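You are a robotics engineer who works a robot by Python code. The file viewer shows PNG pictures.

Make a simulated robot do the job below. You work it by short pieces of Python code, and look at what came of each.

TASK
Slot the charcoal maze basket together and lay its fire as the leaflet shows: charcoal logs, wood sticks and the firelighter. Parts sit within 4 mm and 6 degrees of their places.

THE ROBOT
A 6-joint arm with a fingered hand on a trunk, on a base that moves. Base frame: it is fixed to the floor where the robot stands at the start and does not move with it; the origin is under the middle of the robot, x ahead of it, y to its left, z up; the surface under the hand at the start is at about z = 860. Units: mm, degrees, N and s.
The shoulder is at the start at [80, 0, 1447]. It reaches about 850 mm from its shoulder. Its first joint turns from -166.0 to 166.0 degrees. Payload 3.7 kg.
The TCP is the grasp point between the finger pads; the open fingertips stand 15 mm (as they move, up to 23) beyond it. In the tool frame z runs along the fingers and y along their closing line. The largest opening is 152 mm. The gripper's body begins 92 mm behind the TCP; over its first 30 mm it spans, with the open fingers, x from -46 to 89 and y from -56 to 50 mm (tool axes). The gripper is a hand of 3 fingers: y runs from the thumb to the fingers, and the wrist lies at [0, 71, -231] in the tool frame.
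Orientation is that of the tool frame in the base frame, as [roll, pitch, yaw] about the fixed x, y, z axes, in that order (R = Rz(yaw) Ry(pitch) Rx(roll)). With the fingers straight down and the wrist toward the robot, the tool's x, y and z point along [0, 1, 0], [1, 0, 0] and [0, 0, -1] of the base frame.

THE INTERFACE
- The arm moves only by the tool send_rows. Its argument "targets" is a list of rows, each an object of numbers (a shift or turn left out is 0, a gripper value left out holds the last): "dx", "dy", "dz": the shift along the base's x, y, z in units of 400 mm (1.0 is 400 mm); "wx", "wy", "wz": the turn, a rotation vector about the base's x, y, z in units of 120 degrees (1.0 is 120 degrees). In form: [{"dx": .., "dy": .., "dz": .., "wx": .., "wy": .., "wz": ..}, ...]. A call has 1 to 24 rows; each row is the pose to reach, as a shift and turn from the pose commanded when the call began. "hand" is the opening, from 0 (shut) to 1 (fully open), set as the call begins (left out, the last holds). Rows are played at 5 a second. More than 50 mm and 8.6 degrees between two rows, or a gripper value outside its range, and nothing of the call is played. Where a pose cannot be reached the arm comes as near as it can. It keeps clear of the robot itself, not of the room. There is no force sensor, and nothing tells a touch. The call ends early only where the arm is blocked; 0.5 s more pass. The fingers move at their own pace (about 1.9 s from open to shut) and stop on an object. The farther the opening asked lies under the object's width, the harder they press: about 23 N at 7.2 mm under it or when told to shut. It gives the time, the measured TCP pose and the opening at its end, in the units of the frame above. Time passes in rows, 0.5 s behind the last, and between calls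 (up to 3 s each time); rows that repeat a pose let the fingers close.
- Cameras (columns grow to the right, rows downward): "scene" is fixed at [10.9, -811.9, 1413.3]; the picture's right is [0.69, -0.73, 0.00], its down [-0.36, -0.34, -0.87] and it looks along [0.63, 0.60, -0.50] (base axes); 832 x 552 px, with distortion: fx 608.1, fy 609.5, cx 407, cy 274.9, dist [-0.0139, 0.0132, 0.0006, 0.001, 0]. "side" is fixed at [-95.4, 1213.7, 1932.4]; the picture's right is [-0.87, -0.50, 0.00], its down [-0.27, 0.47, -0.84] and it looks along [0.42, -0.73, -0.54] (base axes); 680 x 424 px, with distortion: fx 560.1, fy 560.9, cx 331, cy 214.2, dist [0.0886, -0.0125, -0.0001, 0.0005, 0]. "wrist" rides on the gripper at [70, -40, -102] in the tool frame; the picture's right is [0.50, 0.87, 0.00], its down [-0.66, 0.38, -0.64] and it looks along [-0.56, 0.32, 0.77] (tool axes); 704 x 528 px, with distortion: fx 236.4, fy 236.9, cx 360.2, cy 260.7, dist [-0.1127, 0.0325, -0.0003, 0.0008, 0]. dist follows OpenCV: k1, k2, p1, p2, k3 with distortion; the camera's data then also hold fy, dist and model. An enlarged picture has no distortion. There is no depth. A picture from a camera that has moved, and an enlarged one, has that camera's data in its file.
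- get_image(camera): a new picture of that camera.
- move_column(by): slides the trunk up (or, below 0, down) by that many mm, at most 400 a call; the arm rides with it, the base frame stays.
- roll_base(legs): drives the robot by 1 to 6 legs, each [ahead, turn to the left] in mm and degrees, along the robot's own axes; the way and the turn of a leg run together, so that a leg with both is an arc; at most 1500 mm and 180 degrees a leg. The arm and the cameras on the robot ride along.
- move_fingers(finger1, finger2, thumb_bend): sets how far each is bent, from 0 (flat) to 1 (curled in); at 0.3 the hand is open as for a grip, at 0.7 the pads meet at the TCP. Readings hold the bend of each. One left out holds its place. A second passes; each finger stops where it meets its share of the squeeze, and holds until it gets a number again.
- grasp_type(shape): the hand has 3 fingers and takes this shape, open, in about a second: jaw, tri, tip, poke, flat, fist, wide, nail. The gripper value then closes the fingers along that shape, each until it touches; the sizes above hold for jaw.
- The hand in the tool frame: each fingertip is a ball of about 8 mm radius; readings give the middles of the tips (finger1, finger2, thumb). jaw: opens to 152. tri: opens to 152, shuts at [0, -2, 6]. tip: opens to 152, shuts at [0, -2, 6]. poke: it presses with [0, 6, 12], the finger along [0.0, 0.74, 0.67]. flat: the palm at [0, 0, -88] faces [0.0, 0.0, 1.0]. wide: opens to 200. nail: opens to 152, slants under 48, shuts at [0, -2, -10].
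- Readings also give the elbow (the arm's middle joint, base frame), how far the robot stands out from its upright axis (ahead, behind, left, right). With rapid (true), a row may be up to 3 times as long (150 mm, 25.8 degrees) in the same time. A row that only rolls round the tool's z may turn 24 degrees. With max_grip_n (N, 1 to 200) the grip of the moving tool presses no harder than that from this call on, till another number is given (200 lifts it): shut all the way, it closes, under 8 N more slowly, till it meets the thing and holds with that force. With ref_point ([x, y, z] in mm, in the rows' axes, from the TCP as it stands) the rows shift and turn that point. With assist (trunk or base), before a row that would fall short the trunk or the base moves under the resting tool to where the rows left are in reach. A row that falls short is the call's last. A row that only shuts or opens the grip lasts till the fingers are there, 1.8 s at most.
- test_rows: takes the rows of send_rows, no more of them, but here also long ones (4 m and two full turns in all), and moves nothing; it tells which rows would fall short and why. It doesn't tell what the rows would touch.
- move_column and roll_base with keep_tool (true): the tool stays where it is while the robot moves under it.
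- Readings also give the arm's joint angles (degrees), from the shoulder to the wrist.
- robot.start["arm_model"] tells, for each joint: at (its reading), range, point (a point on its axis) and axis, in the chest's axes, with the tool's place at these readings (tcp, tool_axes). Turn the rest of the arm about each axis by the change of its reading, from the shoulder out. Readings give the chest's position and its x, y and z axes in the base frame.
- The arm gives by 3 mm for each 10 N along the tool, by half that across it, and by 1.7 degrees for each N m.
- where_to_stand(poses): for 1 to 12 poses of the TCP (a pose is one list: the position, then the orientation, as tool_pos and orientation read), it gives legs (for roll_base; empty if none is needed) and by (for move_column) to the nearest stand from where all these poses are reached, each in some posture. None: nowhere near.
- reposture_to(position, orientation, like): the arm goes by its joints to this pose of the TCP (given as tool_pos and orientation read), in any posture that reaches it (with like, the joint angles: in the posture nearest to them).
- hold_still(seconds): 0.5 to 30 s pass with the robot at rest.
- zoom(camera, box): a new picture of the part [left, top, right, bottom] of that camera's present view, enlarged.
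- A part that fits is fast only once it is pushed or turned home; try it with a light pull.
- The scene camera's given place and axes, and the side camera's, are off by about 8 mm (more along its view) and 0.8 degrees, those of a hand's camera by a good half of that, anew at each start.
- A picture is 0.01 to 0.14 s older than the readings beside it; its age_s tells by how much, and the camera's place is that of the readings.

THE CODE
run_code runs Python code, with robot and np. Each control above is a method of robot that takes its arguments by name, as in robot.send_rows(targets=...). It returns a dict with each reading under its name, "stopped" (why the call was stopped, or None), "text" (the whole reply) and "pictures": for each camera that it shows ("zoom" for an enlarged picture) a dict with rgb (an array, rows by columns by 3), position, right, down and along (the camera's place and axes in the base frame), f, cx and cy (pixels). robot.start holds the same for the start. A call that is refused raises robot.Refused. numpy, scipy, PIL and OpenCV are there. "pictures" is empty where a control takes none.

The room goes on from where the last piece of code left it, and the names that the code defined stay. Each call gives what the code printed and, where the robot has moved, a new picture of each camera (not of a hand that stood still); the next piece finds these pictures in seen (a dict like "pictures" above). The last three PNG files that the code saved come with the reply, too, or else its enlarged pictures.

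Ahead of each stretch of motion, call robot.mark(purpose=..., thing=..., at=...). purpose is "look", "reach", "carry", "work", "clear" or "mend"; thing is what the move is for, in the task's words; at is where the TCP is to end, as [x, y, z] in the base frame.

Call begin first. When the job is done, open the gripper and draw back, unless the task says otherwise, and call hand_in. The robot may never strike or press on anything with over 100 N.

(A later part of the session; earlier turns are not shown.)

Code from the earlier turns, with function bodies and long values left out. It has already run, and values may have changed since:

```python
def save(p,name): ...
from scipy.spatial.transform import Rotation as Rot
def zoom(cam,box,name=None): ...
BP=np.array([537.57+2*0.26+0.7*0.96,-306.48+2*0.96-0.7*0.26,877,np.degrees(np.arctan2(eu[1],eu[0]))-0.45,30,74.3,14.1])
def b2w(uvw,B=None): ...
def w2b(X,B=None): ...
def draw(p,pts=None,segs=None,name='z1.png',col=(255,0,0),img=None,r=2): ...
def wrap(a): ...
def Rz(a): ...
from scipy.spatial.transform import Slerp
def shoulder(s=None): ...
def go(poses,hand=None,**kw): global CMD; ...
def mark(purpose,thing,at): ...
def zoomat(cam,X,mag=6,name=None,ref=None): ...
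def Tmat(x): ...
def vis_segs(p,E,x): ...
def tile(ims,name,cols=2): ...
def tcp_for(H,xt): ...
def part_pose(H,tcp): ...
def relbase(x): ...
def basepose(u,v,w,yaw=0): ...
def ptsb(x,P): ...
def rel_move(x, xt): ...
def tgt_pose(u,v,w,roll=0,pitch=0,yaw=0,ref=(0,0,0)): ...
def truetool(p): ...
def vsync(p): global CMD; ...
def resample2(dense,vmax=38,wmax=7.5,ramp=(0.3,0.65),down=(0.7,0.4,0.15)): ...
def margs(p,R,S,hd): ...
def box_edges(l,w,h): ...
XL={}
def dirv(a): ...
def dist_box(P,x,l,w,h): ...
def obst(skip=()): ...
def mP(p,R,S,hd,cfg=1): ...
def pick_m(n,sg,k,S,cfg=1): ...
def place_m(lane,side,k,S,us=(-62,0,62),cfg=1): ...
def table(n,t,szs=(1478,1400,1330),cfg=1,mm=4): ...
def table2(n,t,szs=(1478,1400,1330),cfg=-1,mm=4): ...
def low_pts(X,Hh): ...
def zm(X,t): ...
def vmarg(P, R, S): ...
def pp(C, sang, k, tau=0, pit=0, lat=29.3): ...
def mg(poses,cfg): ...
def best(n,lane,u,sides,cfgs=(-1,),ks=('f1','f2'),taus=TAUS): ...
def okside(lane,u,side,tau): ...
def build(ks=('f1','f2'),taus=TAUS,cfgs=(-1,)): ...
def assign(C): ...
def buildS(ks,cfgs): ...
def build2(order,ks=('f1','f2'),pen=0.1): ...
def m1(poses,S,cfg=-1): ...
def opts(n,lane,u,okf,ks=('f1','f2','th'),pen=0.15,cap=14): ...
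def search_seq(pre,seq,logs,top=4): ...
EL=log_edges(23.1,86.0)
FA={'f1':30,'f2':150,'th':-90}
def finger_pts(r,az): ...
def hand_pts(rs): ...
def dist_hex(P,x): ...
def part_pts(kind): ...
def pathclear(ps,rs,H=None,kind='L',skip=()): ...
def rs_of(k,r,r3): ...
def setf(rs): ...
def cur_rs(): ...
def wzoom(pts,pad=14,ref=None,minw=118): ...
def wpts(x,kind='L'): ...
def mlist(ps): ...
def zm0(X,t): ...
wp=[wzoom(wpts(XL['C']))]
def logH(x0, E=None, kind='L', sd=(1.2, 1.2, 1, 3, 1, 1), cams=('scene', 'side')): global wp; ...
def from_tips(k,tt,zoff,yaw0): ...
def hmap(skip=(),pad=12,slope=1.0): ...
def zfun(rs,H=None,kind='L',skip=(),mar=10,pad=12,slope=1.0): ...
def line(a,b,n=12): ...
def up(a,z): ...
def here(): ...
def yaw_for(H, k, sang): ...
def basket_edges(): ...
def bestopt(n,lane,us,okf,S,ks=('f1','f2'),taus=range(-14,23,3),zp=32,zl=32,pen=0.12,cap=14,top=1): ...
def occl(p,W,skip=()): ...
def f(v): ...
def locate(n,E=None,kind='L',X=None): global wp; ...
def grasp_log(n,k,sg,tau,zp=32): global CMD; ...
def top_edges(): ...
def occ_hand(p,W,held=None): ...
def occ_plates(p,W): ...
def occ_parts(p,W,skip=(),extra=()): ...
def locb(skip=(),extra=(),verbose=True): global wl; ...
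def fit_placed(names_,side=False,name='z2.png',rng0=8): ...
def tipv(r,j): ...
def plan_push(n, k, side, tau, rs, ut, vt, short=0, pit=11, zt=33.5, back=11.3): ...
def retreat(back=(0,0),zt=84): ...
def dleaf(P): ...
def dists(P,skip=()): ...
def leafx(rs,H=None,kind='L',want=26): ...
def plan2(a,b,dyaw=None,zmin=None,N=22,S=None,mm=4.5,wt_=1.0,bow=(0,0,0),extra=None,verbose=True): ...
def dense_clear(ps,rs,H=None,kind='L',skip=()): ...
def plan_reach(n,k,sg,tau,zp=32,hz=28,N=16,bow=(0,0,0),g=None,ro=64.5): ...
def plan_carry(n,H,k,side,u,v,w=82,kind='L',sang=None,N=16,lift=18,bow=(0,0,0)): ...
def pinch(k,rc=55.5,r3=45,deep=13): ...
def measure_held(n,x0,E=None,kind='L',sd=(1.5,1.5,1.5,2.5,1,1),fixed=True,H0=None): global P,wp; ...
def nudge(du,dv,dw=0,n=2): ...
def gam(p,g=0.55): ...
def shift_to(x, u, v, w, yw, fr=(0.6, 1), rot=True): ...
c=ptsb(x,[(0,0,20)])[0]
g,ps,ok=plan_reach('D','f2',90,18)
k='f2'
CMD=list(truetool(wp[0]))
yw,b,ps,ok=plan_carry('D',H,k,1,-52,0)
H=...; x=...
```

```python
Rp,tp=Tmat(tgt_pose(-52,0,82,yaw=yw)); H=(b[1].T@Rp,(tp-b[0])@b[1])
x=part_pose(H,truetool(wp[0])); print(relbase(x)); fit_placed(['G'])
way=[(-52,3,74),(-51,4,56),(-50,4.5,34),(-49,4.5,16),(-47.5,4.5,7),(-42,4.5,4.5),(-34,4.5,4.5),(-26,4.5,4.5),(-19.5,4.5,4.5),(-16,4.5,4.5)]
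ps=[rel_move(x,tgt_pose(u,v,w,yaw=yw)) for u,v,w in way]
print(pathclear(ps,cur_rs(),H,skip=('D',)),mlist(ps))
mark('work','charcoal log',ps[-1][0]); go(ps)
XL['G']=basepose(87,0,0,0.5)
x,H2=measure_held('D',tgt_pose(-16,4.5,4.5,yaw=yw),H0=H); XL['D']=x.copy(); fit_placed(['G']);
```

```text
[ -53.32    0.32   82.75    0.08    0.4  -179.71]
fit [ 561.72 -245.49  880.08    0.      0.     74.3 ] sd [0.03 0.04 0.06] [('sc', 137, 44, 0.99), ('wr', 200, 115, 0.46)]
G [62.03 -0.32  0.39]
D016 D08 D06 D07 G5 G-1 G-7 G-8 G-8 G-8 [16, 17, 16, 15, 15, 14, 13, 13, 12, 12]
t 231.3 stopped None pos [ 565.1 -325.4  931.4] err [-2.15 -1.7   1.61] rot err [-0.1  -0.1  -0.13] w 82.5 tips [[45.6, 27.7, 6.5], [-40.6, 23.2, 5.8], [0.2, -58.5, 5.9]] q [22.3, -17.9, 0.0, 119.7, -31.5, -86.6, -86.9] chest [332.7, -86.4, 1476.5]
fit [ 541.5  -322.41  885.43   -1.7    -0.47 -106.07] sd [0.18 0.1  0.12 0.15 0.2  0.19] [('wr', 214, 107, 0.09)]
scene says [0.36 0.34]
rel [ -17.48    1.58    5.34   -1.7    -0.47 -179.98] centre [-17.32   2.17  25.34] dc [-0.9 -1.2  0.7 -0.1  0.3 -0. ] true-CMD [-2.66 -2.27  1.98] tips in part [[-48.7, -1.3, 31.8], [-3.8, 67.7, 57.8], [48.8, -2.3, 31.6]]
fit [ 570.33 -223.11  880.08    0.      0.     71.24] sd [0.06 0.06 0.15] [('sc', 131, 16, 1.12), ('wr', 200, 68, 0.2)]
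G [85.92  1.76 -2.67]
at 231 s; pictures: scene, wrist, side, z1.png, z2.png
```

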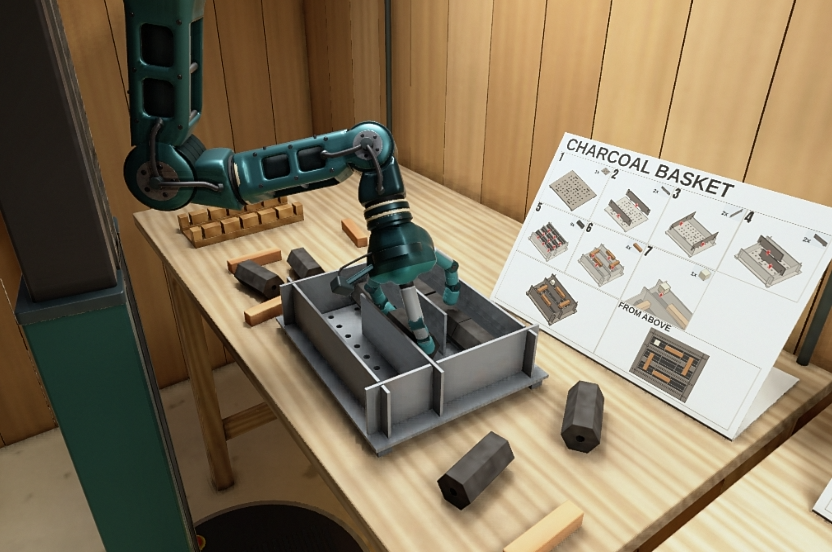

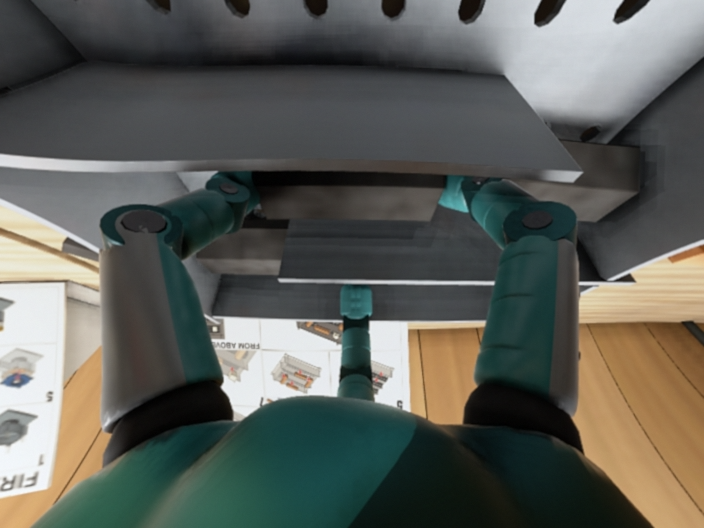

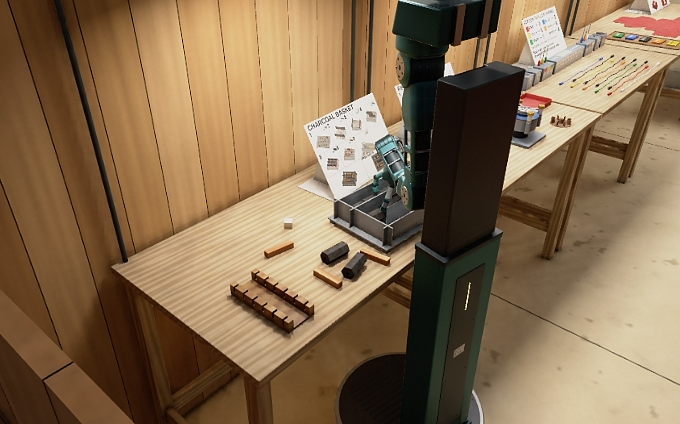

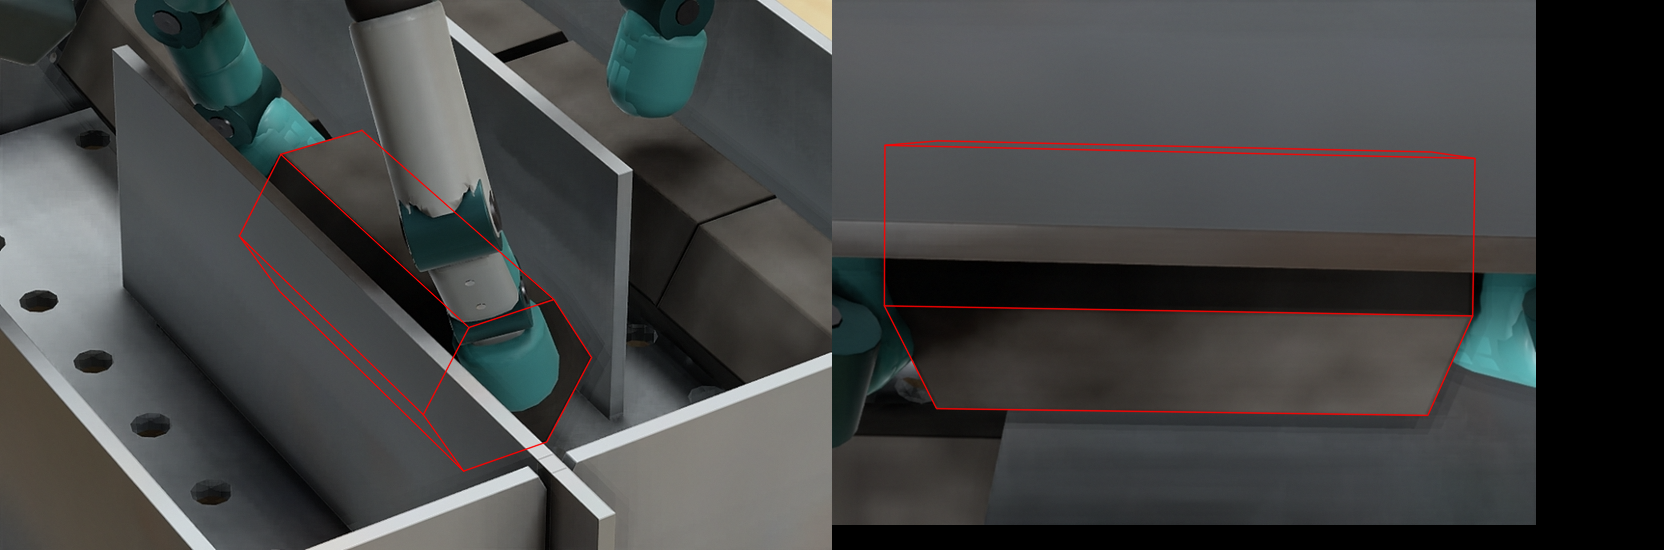

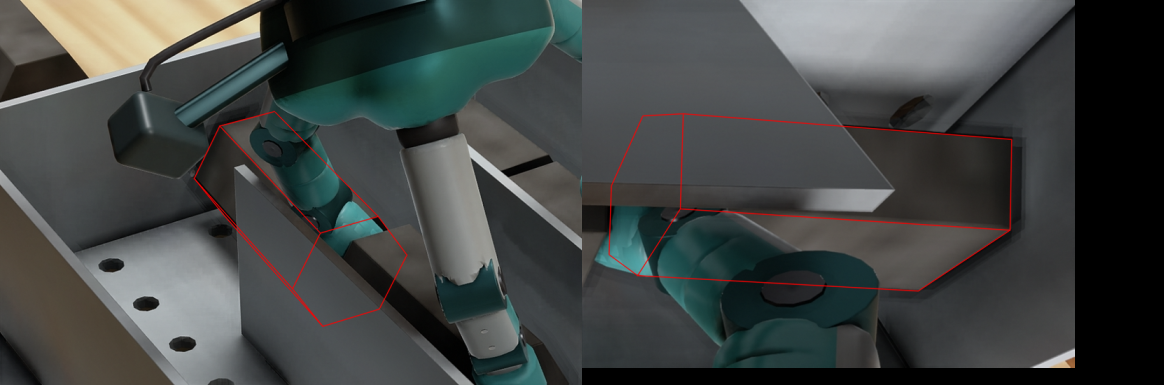

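```python
x=part_pose(H,truetool(wp[0])); c=ptsb(x,[(0,0,20)])[0]; print(c); a=here(); dd=lambda du,dv,dw:b2w([du,dv,dw])-b2w([0,0,0])
ps=[(a[0]+dd(2.5,0,0),a[1]),(a[0]+dd(3.9,0,0),a[1]),(a[0]+dd(3.9,0,0),a[1])]+[rel_move(x,tgt_pose(u,v,w,yaw=yw)) for u,v,w in ((-20,2,5),(-37,1,5),(-54,0.5,4.5),(-62,0.3,4),(-63,0.3,3.5))]
XL['G']=basepose(89.8,2,0,-3); print(pathclear(ps,cur_rs(),None,skip=('D',)))
mark('carry','charcoal log',ps[-1][0]); go(ps)
x,H2=measure_held('D',tgt_pose(-63,0.3,3.5,yaw=yw),H0=H); XL['D']=x.copy(); fit_placed(['G'])
x=part_pose(H,truetool(wp[0])); c=ptsb(x,[(0,0,20)])[0]; print(c)
shift_to(x,max(c[0],-64),0.2,-0.9,yw)
x,H2=measure_held('D',tgt_pose(-63,0.3,0,yaw=yw),H0=H)
```

```text
[-17.52   2.39  25.63]
G-1 G-2 G-2 G4 D19 D18 D18 D18
t 233.1 stopped None pos [ 550.2 -369.7  928.2] err [-2.45 -2.76  0.56] rot err [ 0.15  0.16 -0.11] w 82.5 tips [[46.9, 26.7, 7.1], [-40.6, 23.2, 5.8], [0.2, -58.5, 5.9]] q [33.5, -13.4, 0.0, 115.7, -27.9, -82.1, -97.0] chest [332.9, -86.4, 1476.5]
fit [ 528.   -363.79  882.57   -0.16    0.09 -105.83] sd [0.26 0.28 0.3  0.25 0.25 0.31] [('wr', 200, 43, 0.11)]
scene says [-0.79  1.04]
rel [ -60.98    0.07    2.48   -0.16    0.09 -179.74] centre [-61.01   0.12  22.48] dc [ 1.4 -1.5 -1.1 -0.1  0.2  0. ] true-CMD [-2.16 -0.94  1.01] tips in part [[-48.1, -2.3, 30.6], [-3.4, 68.8, 55.4], [49.0, -2.1, 31.5]]
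fit [ 571.61 -219.32  880.08    0.      0.     70.15] sd [0.12 0.14 0.28] [('sc', 131, 29, 0.65), ('wr', 148, 25, 0.76)]
G [89.92  1.94 -3.76]
[-61.49   0.31  22.61]
t 233.7 stopped None pos [ 550.2 -369.4  926.2] err [-2.34 -2.49  2.06] rot err [-0.06  0.09 -0.34] w 82.5 tips [[46.9, 26.7, 7.1], [-40.6, 23.2, 5.8], [0.2, -58.5, 5.9]] q [33.6, -13.3, 0.0, 115.0, -28.0, -81.5, -96.8] chest [332.8, -86.2, 1476.5]
fit [ 528.17 -365.72  880.01   -0.29   -0.19 -106.17] sd [0.23 0.13 0.16 0.27 0.28 0.3 ] [('wr', 205, 47, 0.15)]
scene says [-0.01  0.43]
rel [-62.79   0.77  -0.07  -0.29  -0.19 179.92] centre [-62.72   0.87  19.93] dc [-0.5 -0.4 -0.3 -0.1  0.3 -0.1] true-CMD [-2.15 -2.52  2.16] tips in part [[-48.3, -2.9, 31.0], [-3.7, 68.3, 55.7], [48.9, -2.3, 31.6]]
at 234 s; pictures: scene, wrist, side, z2.png, z1.png
```

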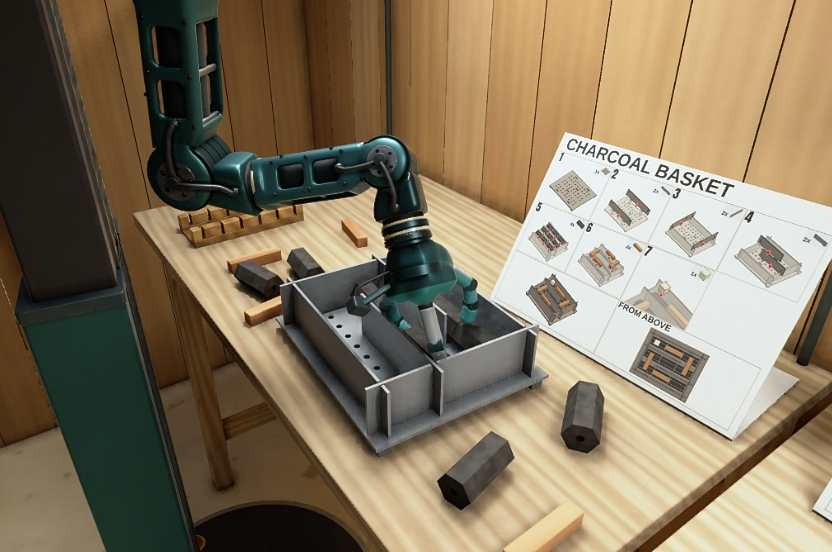

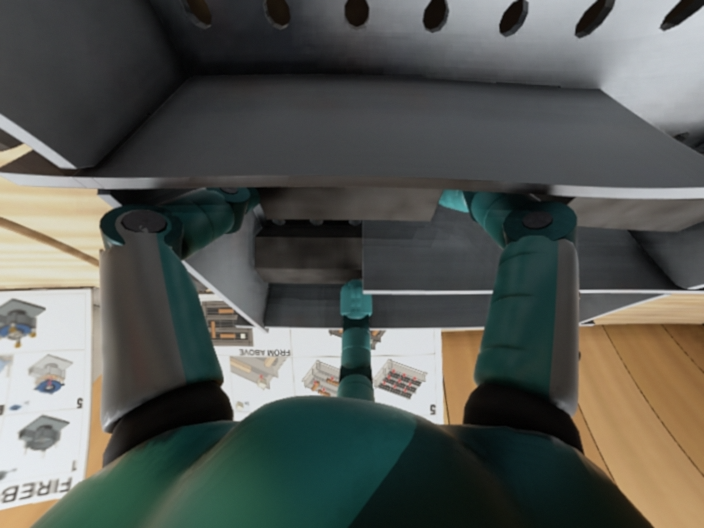

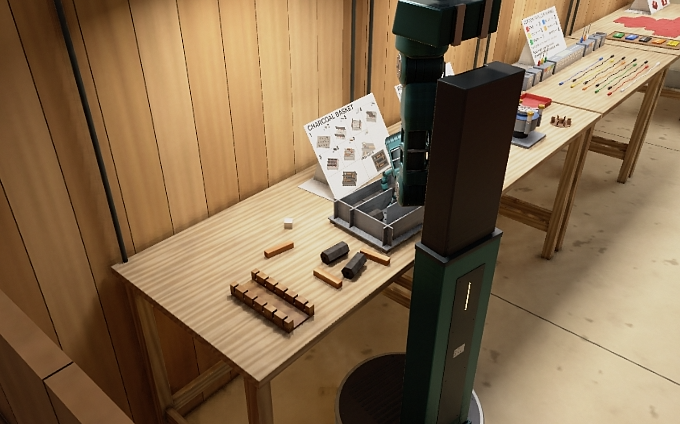

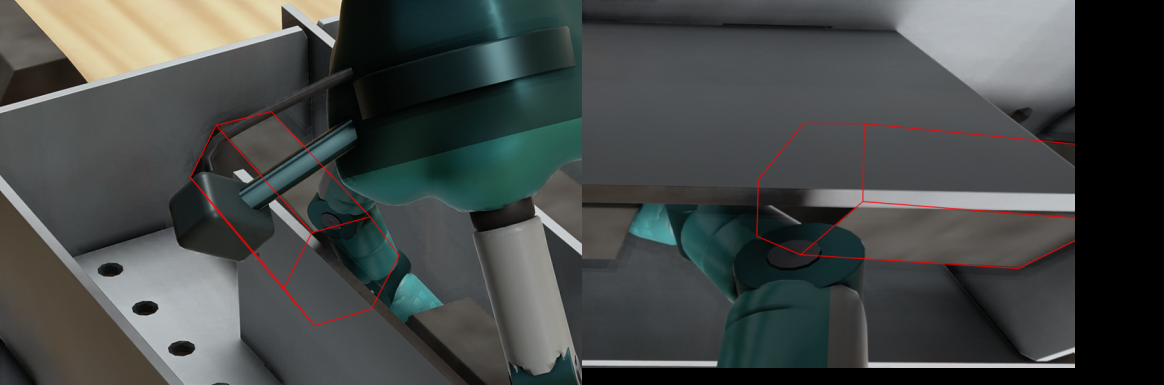

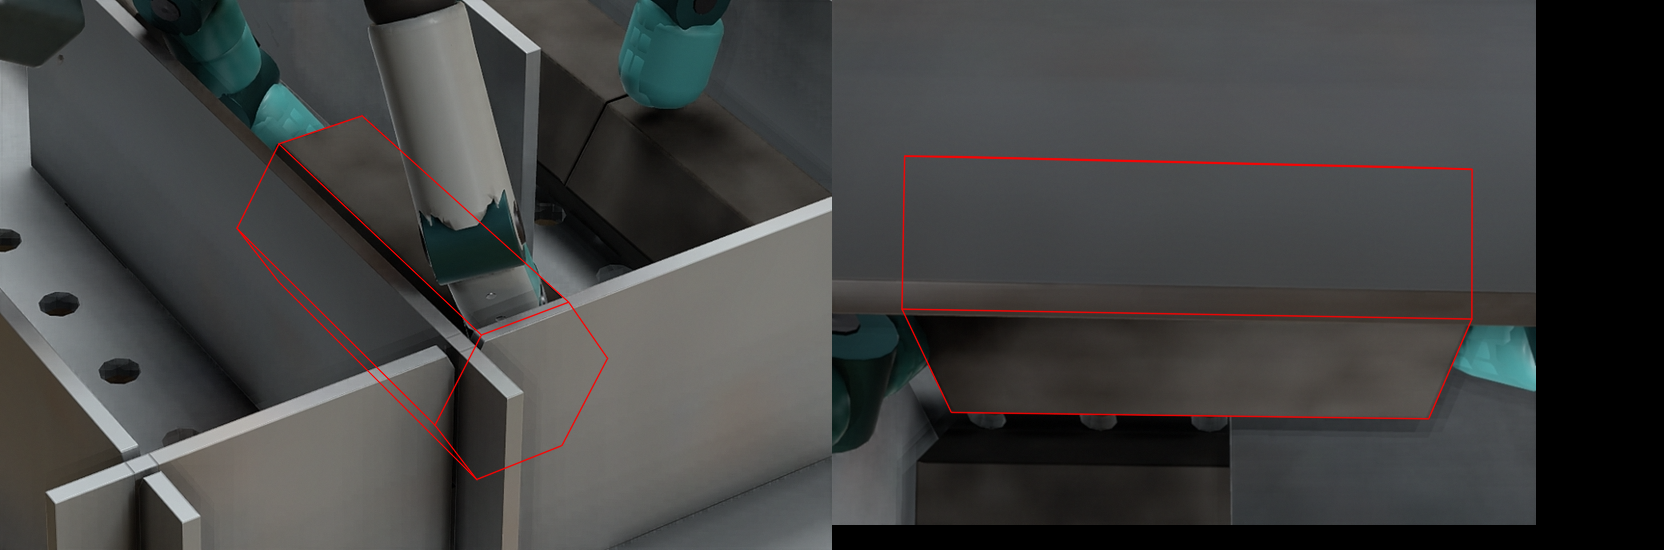

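```python
def contact_off(R,r,j,zt):
    Pf_,_=finger_pts(r,FA[j]); B=R@Pf_[0]; Dp=R@Pf_[2]; T=R@tipv(r,j); s=max(0,(39-zt-(B[2]-T[2]))/(Dp[2]-B[2])); return B+s*(Dp-B)
def push_frame(n,k,side,tau,rs,ut,vt,pit=11,zt=34):
    s=np.sign(ut); sang=BP[3]-90*side; ud=dirv(BP[3]); R=pp([0,0,0],sang,k,tau,-pit*np.sign(dirv(sang+90)@ud)*s)[1]
    j=max([q for q in FA if q!=k],key=lambda q:s*(R@tipv(rs[q],q))@ud); off=contact_off(R,rs[j],j,zt); zc=zt+off[2]-(R@tipv(rs[j],j))[2]
    p0=w2b(XL[n][:3])[:2]; yw_=wrap(2*(XL[n][5]-BP[3]))/2; d=np.array([ut,vt])-p0; Ld=abs(d[0]); sl_=np.clip(d[1]/Ld,-.08,.08); d=np.array([s,sl_])
    # contact offset: line through the centre, plus a little to take out the yaw
    e=np.clip(-s*np.radians(yw_)*2525/Ld*0.4,-2,2)
    c0=p0-d*43-[s*10.2,0]+[0,e]
    return (lambda l,dz=0:(b2w([*(c0+d*l),zc+dz])-off,R)),Ld,j
def plan_hop(n,k,side,tau,rs,ut,vt,**kw):
    Pf,Ld,j=push_frame(n,k,side,tau,rs,ut,vt,**kw); a=here(); R=Pf(0)[1]; tp=tipv(rs[j],j)
    zlow=min(w2b(a[0]+a[1]@tipv(rs[q],q))[2] for q in FA if q!=k); k1=up(a,55-zlow); k2=Pf(-9,20); sl=Slerp([0,1],Rot.from_matrix(np.array([a[1],R]))); A=k1[0]+k1[1]@tp; B=k2[0]+R@tp
    hop=line(a,k1)[:-1]+[(A*(1-t)+B*t-sl(t).as_matrix()@tp,sl(t).as_matrix()) for t in np.linspace(0,1,20)]
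    ps=resample2(hop,vmax=32,ramp=(0.25,0.55),down=(0.7,0.35))+[Pf(-9,9),Pf(-7,2),Pf(-6)]
    pc=' '.join(dense_clear(ps,rs)); ml=mlist(ps+[Pf(Ld)]); print(j,len(ps),ml); print(pc,'|',pathclear([Pf(Ld/2),Pf(Ld)],rs,skip=(n,))); return ps,('-' not in pc and min(ml)>2)
vsync(wp[0]); XL['D']=np.r_[x[:2],BP[2],0,0,x[5]]
for tau_ in (18,14,10): ps,ok=plan_hop('D',k,1,tau_,{'f1':60,'f2':46.8,'th':64},-90,0)
```

```text
th 10 [16, 17, 16, 15, 14, 12, 10, 13, 13, 13, 15]
D4 D4 D5 D6 D5 D5 D10 D12 D10 D6 | G7 G7
th 10 [16, 17, 16, 16, 12, 8, 6, 9, 10, 11, 14]
D4 D4 D5 D6 D5 D5 D10 D12 D10 D6 | G7 G7
th 10 [16, 17, 17, 15, 9, 5, 3, 5, 7, 7, 10]
D4 D4 D5 D6 D5 D5 D10 D12 D10 D6 | G6 G6
at 234 s; pictures: none, as the robot has not moved
```

```python
mark('clear','charcoal log',CMD[0]); setf({'f1':59,'th':62.5})
ps,ok=plan_hop('D',k,1,18,cur_rs(),-90,0); assert ok
mark('reach','charcoal log',ps[-1][0]); go(ps)
fit_placed(['D','G']); tt=truetool(wl[0]); print('true-CMD uvw',w2b(tt[0])-w2b(CMD[0]))
```

```text
t 234.9 stopped None pos [ 550.  -367.9  924.5] err [-0.39  1.53 -1.8 ] rot err [-0.05  0.19 -0.27] w 92.1 tips [[51.9, 28.7, 5.3], [-40.6, 23.2, 5.8], [0.3, -63.9, 5.6]] q [33.5, -13.3, 0.0, 114.8, -28.1, -81.4, -96.6] chest [332.8, -86.2, 1476.5]
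[0.43, 0.5, 0.42] [59.3, 46.8, 63.9]
th 10 [16, 17, 16, 15, 14, 12, 10, 13, 13, 13, 15]
D3 D3 D5 D6 D5 D5 D10 D12 D10 D6 | G7 G7
t 237.2 stopped None pos [ 591.8 -267.3  938.2] err [ 0.86 -1.35 -1.74] rot err [ 0.27  0.04 -0.14] w 92.2 tips [[51.9, 28.7, 5.3], [-40.6, 23.2, 5.8], [0.3, -63.9, 5.6]] q [16.5, -16.9, 0.0, 122.3, -22.8, -99.4, -82.8] chest [332.7, -86.1, 1476.5]
fit [ 527.28 -366.54  880.08    0.      0.   -106.34] sd [0.06 0.13 0.13] [('sc', 152, 57, 0.21), ('wr', 132, 5, 1.57)]
D [-63.82   0.14 179.75]
fit [ 571.49 -219.99  880.08    0.      0.     70.56] sd [0.04 0.04 0.06] [('sc', 131, 40, 0.65), ('wr', 211, 97, 0.64)]
G [89.24  2.   -3.35]
true-CMD uvw [-1.6  -1.34 -0.64]
at 237 s; pictures: scene, wrist, side, z2.png
```

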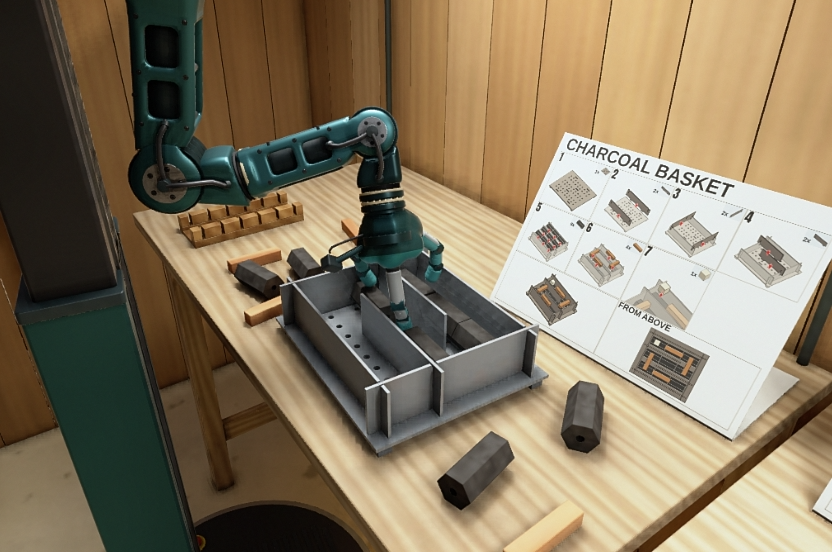

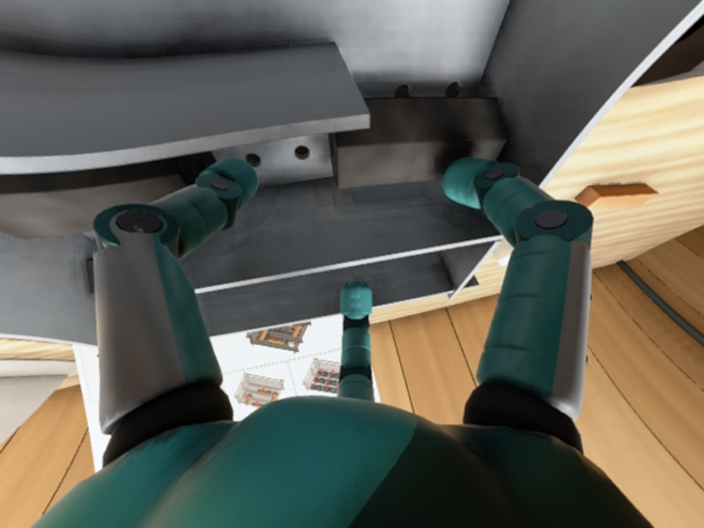

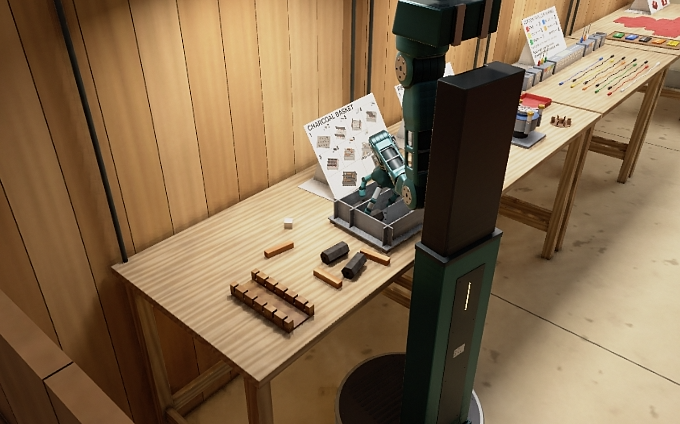

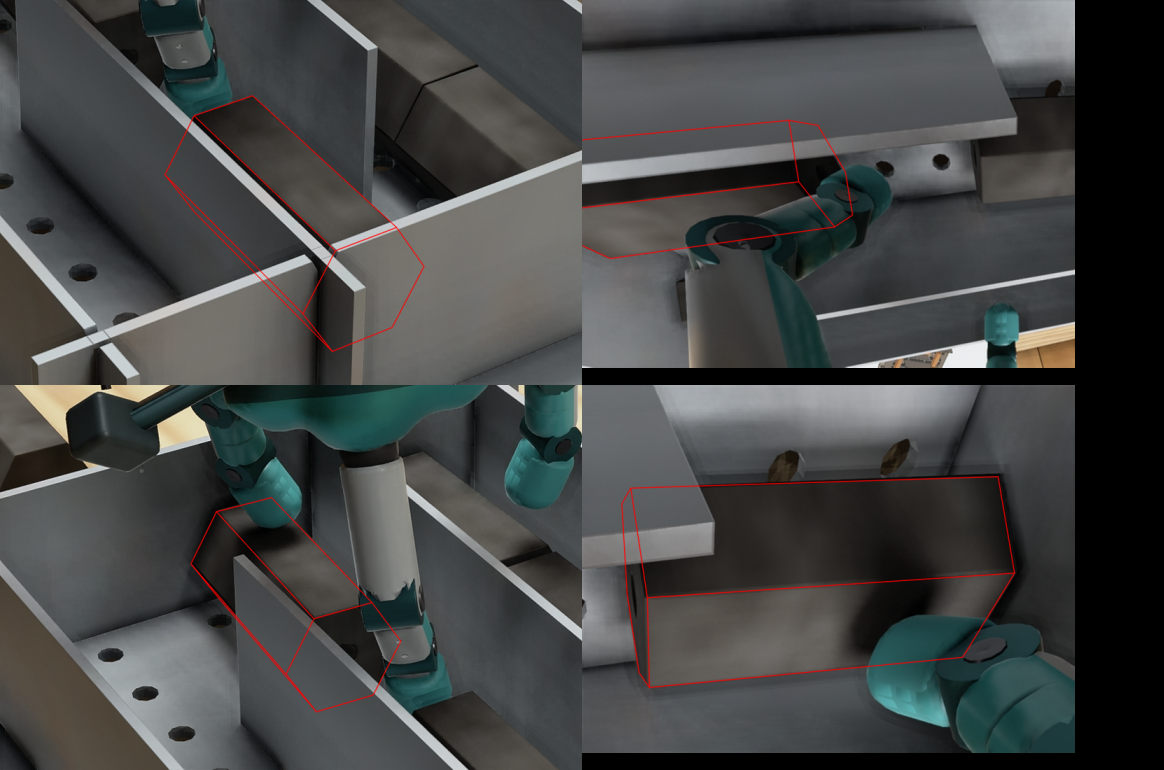

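```python
def do_push(n,k,side,tau,ut,vt,short=2,**kw):
    vsync(wl[0]); Pf,Ld,j=push_frame(n,k,side,tau,cur_rs(),ut,vt,**kw); m=int(np.ceil((Ld-short)/7.5))
    ps=[Pf(-2.5)]+[Pf(l) for l in np.linspace(-2.5,Ld-short-2,m+1)[1:]]+[Pf(Ld-short)]
    mark('work','charcoal log',ps[-1][0]); go(ps); XL[n]=basepose(ut-np.sign(ut)*short,vt,0,XL[n][5]-BP[3]); fit_placed([n])
do_push('D',k,1,18,-90,0)
```

```text
t 238.9 stopped None pos [ 581.3 -294.9  940.1] err [0.95 0.48 0.16] rot err [-0.37  0.01 -0.31] w 95.0 tips [[51.9, 28.7, 5.3], [-40.6, 23.2, 5.8], [0.1, -67.2, 5.9]] q [23.5, -15.1, 0.0, 121.1, -22.3, -97.0, -88.8] chest [332.8, -86.1, 1476.5]
fit [ 519.82 -387.77  880.08    0.      0.   -103.49] sd [0.07 0.22 0.11] [('sc', 198, 24, 0.31), ('wr', 150, 46, 0.24)]
D [ -86.29   -1.14 -177.4 ]
at 239 s; pictures: scene, wrist, side, z2.png
```

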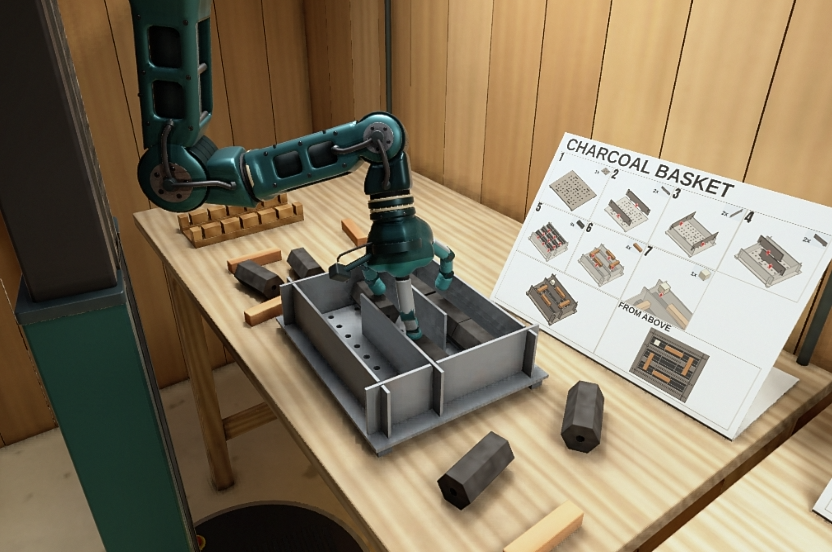

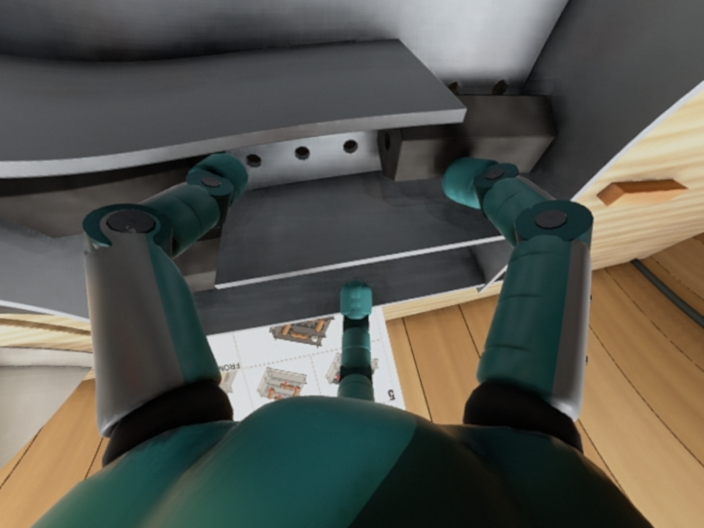

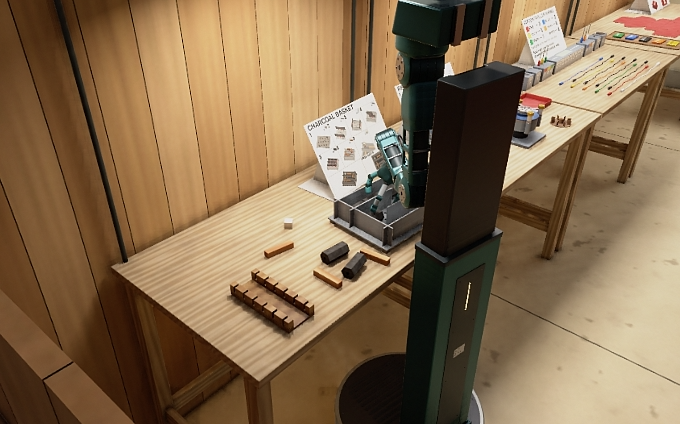

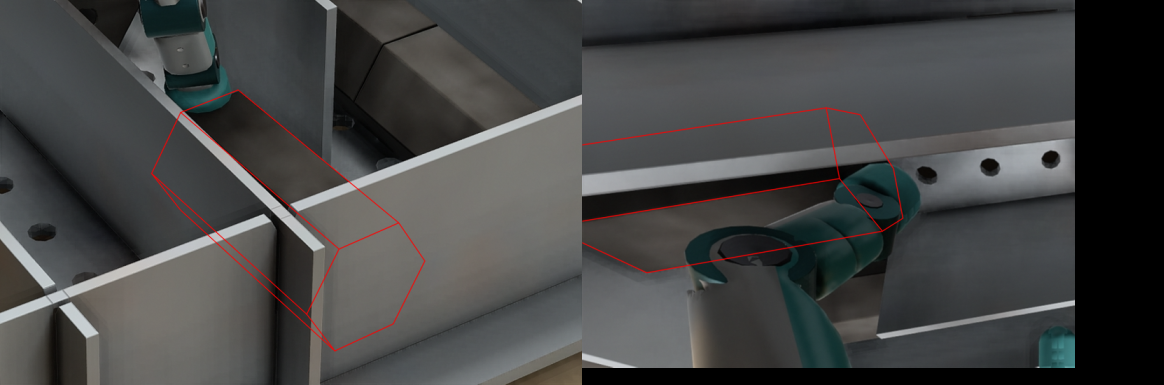

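```python
s_=gam(zoomat('scene',b2w([-43,0,40]))); w=gam(zoom('wrist',[0,140,260,335])); w['dc']=wl[0]['dc']
tile([draw(p,None,vis_segs(p,EL,XL['D']),name=None) for p in (s_,w)],'z1.png'); save(s_,'z2.png')
tt=truetool(wl[0]); rs=cur_rs(); print('contact',w2b(tt[0]+contact_off(tt[1],rs['th'],'th',34)),'tip',w2b(tt[0]+tt[1]@tipv(rs['th'],'th')))
```

```text
contact [-35.74  -1.13  37.57] tip [-33.32   1.53  32.57]
at 239 s; pictures: z1.png, z2.png
```

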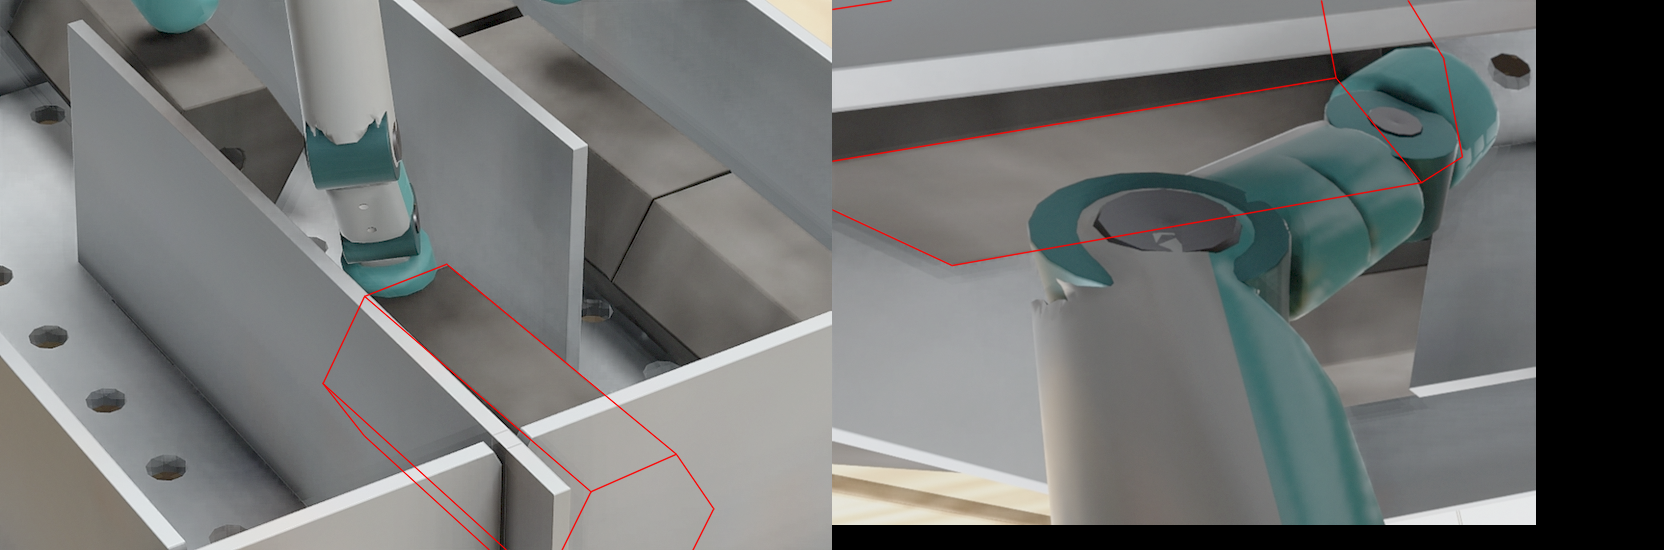

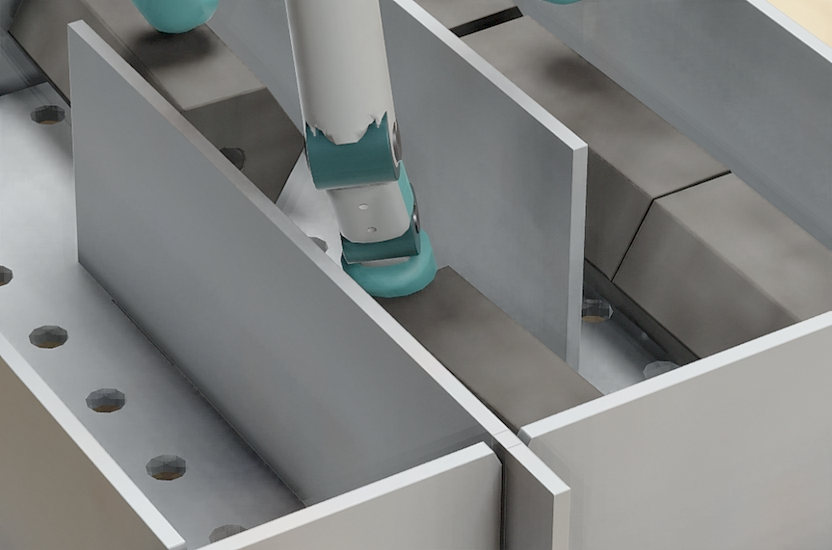

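```python
nudge(-3.4,1.3)
vsync(wl[0]); CMD[0]=CMD[0]+dd(-3.4,1.3,0); XL['D']=basepose(-90,-0.8,0,181.5)
ps=retreat((5,0)); mark('clear','charcoal log',ps[-1][0]); go(ps)
fit_placed(['D','G']); vsync(wl[0])
print(bestopt('B',0,(0,),lambda s,t:s==-1 or t>=5,shoulder()[0],taus=range(-6,25,2),zp=36,zl=50,top=5))
```

```text
t 239.6 stopped None pos [ 581.4 -295.9  940.6] err [0.74 3.1  0.66] rot err [-0.29  0.08 -0.51] w 91.6 tips [[51.9, 28.7, 5.3], [-40.6, 23.2, 5.8], [0.4, -62.5, 6.0]] q [24.0, -14.6, 0.0, 120.9, -22.3, -97.1, -89.4] chest [332.8, -86.3, 1476.5]
D8 D12 D022 D025 [15, 14, 10, 7]
t 240.9 stopped None pos [ 584.5 -294.2  989.5] err [ 1.68 -1.32  0.19] rot err [-0.05  0.2  -0.26] w 91.6 tips [[51.9, 28.7, 5.3], [-40.6, 23.2, 5.8], [0.4, -62.5, 6.0]] q [22.8, -12.8, 0.0, 130.4, -23.5, -108.0, -92.9] chest [332.8, -86.2, 1476.5]
fit [ 519.75 -388.15  880.08    0.      0.    256.56] sd [0.02 0.04 0.06] [('sc', 199, 29, 0.54), ('wr', 198, 94, 0.19)]
D [ -86.67   -1.11 -177.35]
fit [ 571.83 -219.19  880.08    0.      0.     70.84] sd [0.03 0.05 0.05] [('sc', 131, 60, 0.81), ('wr', 203, 108, 0.37)]
G [90.11  2.11 -3.07]
[(9.3, 'f1', -90, -1, 10, 13, 10), (8.8, 'f1', -90, -1, 12, 10, 11), (8.5, 'f2', 90, 1, 20, 12, 10), (8.2, 'f1', -90, -1, 8, 16, 9), (7.1, 'f2', 90, 1, 18, 9, 9)]
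at 241 s; pictures: scene, wrist, side, z2.png
```

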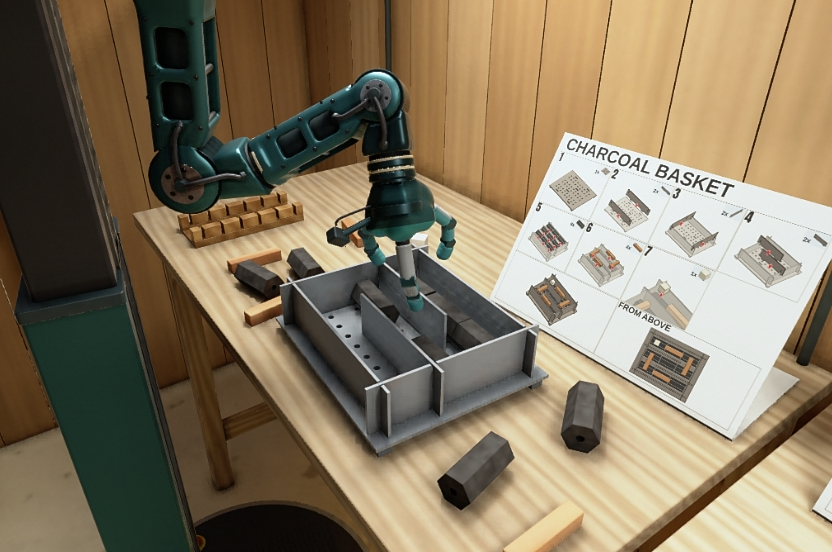

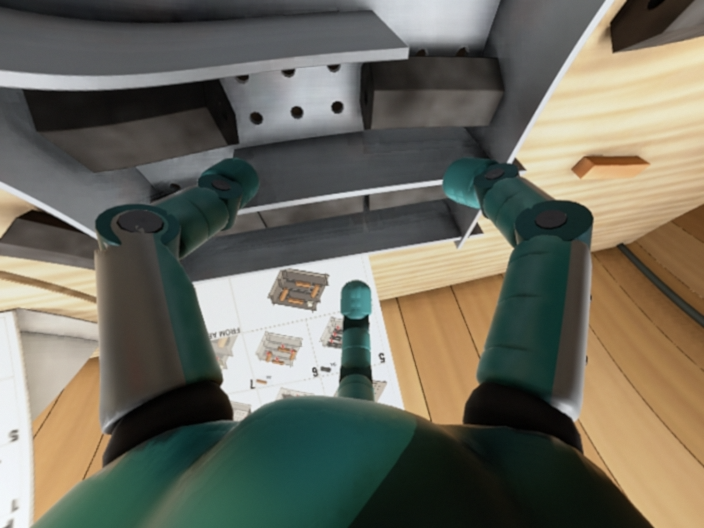

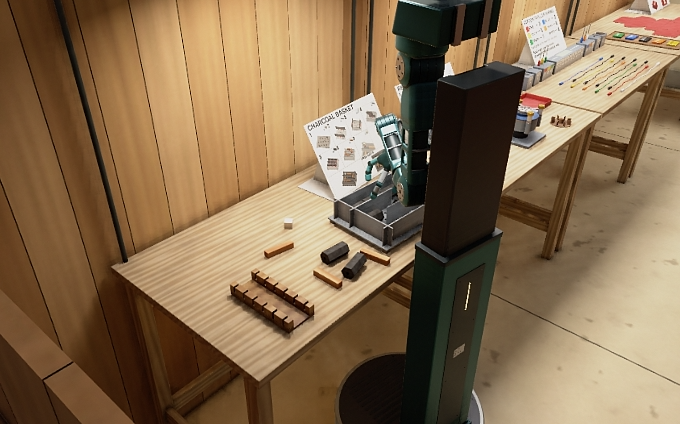

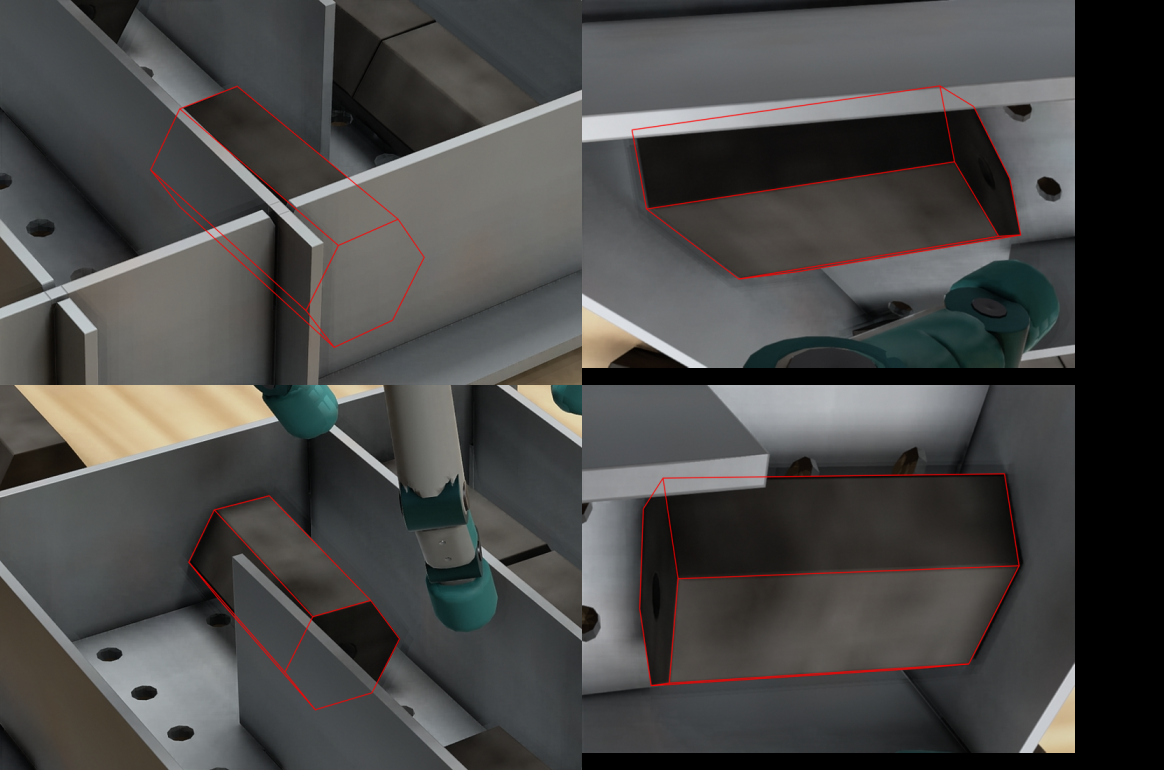

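```python
rs=rs_of(k,64.5,64.5); sang=BP[3]-90; R=CMD[1].copy(); off=contact_off(R,64.5,'th',34)
Pq=lambda u,v,z:(b2w([u,v,z])-off,R); face=-86.67+43
ps=[Pq(face+14,2,72),Pq(face+14,2,54),Pq(face+13,2,42),Pq(face+11,2,39)]
print(dense_clear(ps,rs),mlist(ps))
mark('mend','charcoal log',Pq(face+5,2,39)[0]); go(ps,hand=(64.5-8)/76)
fit_placed(['D']); tt=truetool(wl[0]); rs=cur_rs(); c=w2b(tt[0]+contact_off(tt[1],rs['th'],'th',34)); print('contact',c,rs)
```

```text
Traceback (most recent call last):
  File "code154", line 4, in <module>
    print(dense_clear(ps,rs),mlist(ps))
          ~~~~~~~~~~~^^^^^^^
  File "code134", line 41, in dense_clear
    return [min(w[4*i:4*i+4],key=val) for i in range(len(ps))]
            ~~~^^^^^^^^^^^^^^^^^^^^^^
  File "code134", line 40, in <lambda>
    val=lambda s:int(s[2:]) if s[:2] in ('D0','D1','Sf','Sn','Em','Ep','le','ta','ba','ra','FL') else int(s[1:])
                 ~~~^^^^^^^
ValueError: invalid literal for int() with base 10: ''
at 241 s; pictures: none, as the robot has not moved
```

```python
def pathclear_v(ps,rs,H=None,kind='L',skip=()):
    P_,Rr=hand_pts(rs)
    if H is not None:
        Q=part_pts(kind).copy()
        if kind=='L': Q[:,2]=np.clip(Q[:,2],0,40)
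        P_=np.r_[P_,Q@H[0].T+H[1]]; Rr=np.r_[Rr,np.zeros(len(Q))]
    out=[]
    for p,R in ps:
        o=dists(P_@R.T+p,skip); k_=min(o,key=lambda q:(o[q]-Rr).min()); out.append((k_[:4],int(np.floor((o[k_]-Rr).min()))))
    return out
def pathclear(*a,**kw): return ' '.join('%s:%d'%q for q in pathclear_v(*a,**kw))
def dense_clear(ps,rs,H=None,kind='L',skip=()):
    Dn=[q for a_,b_ in zip([here()]+ps[:-1],ps) for q in line(a_,b_,5)[1:]]; w=pathclear_v(Dn,rs,H,kind,skip)
    return ['%s:%d'%min(w[4*i:4*i+4],key=lambda q:q[1]) for i in range(len(ps))]
ps=[Pq(face+15,2,72),Pq(face+15,2,54),Pq(face+14,2,42),Pq(face+12,2,39)]
print(dense_clear(ps,rs),mlist(ps))
mark('mend','charcoal log',Pq(face+5,2,39)[0]); go(ps,hand=(64.5-8)/76)
fit_placed(['D']); tt=truetool(wl[0]); rs=cur_rs(); c=w2b(tt[0]+contact_off(tt[1],rs['th'],'th',34)); print('contact',c,rs)
```

```text
['D0:22', 'D:10', 'Sfar:5', 'D:2'] [10, 14, 14, 15]
t 242.1 stopped None pos [ 584.2 -292.8  940.1] err [ 0.62 -0.15  0.07] rot err [ 0.09  0.31 -0.21] w 110.8 tips [[55.0, 32.0, 6.0], [-56.1, 32.6, 5.6], [0.2, -64.6, 6.0]] q [22.7, -14.9, 0.0, 120.9, -22.4, -97.3, -88.1] chest [332.8, -86.2, 1476.5]
fit [ 519.6  -388.45  880.08    0.      0.    256.51] sd [0.05 0.14 0.1 ] [('sc', 199, 30, 0.21), ('wr', 142, 42, 0.16)]
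D [ -87.     -1.16 -177.4 ]
contact [-31.98   2.19  38.48] {'f1': 63.631753079732135, 'f2': 64.88428160964719, 'th': 64.60030959678134}
at 242 s; pictures: scene, wrist, side, z2.png
```

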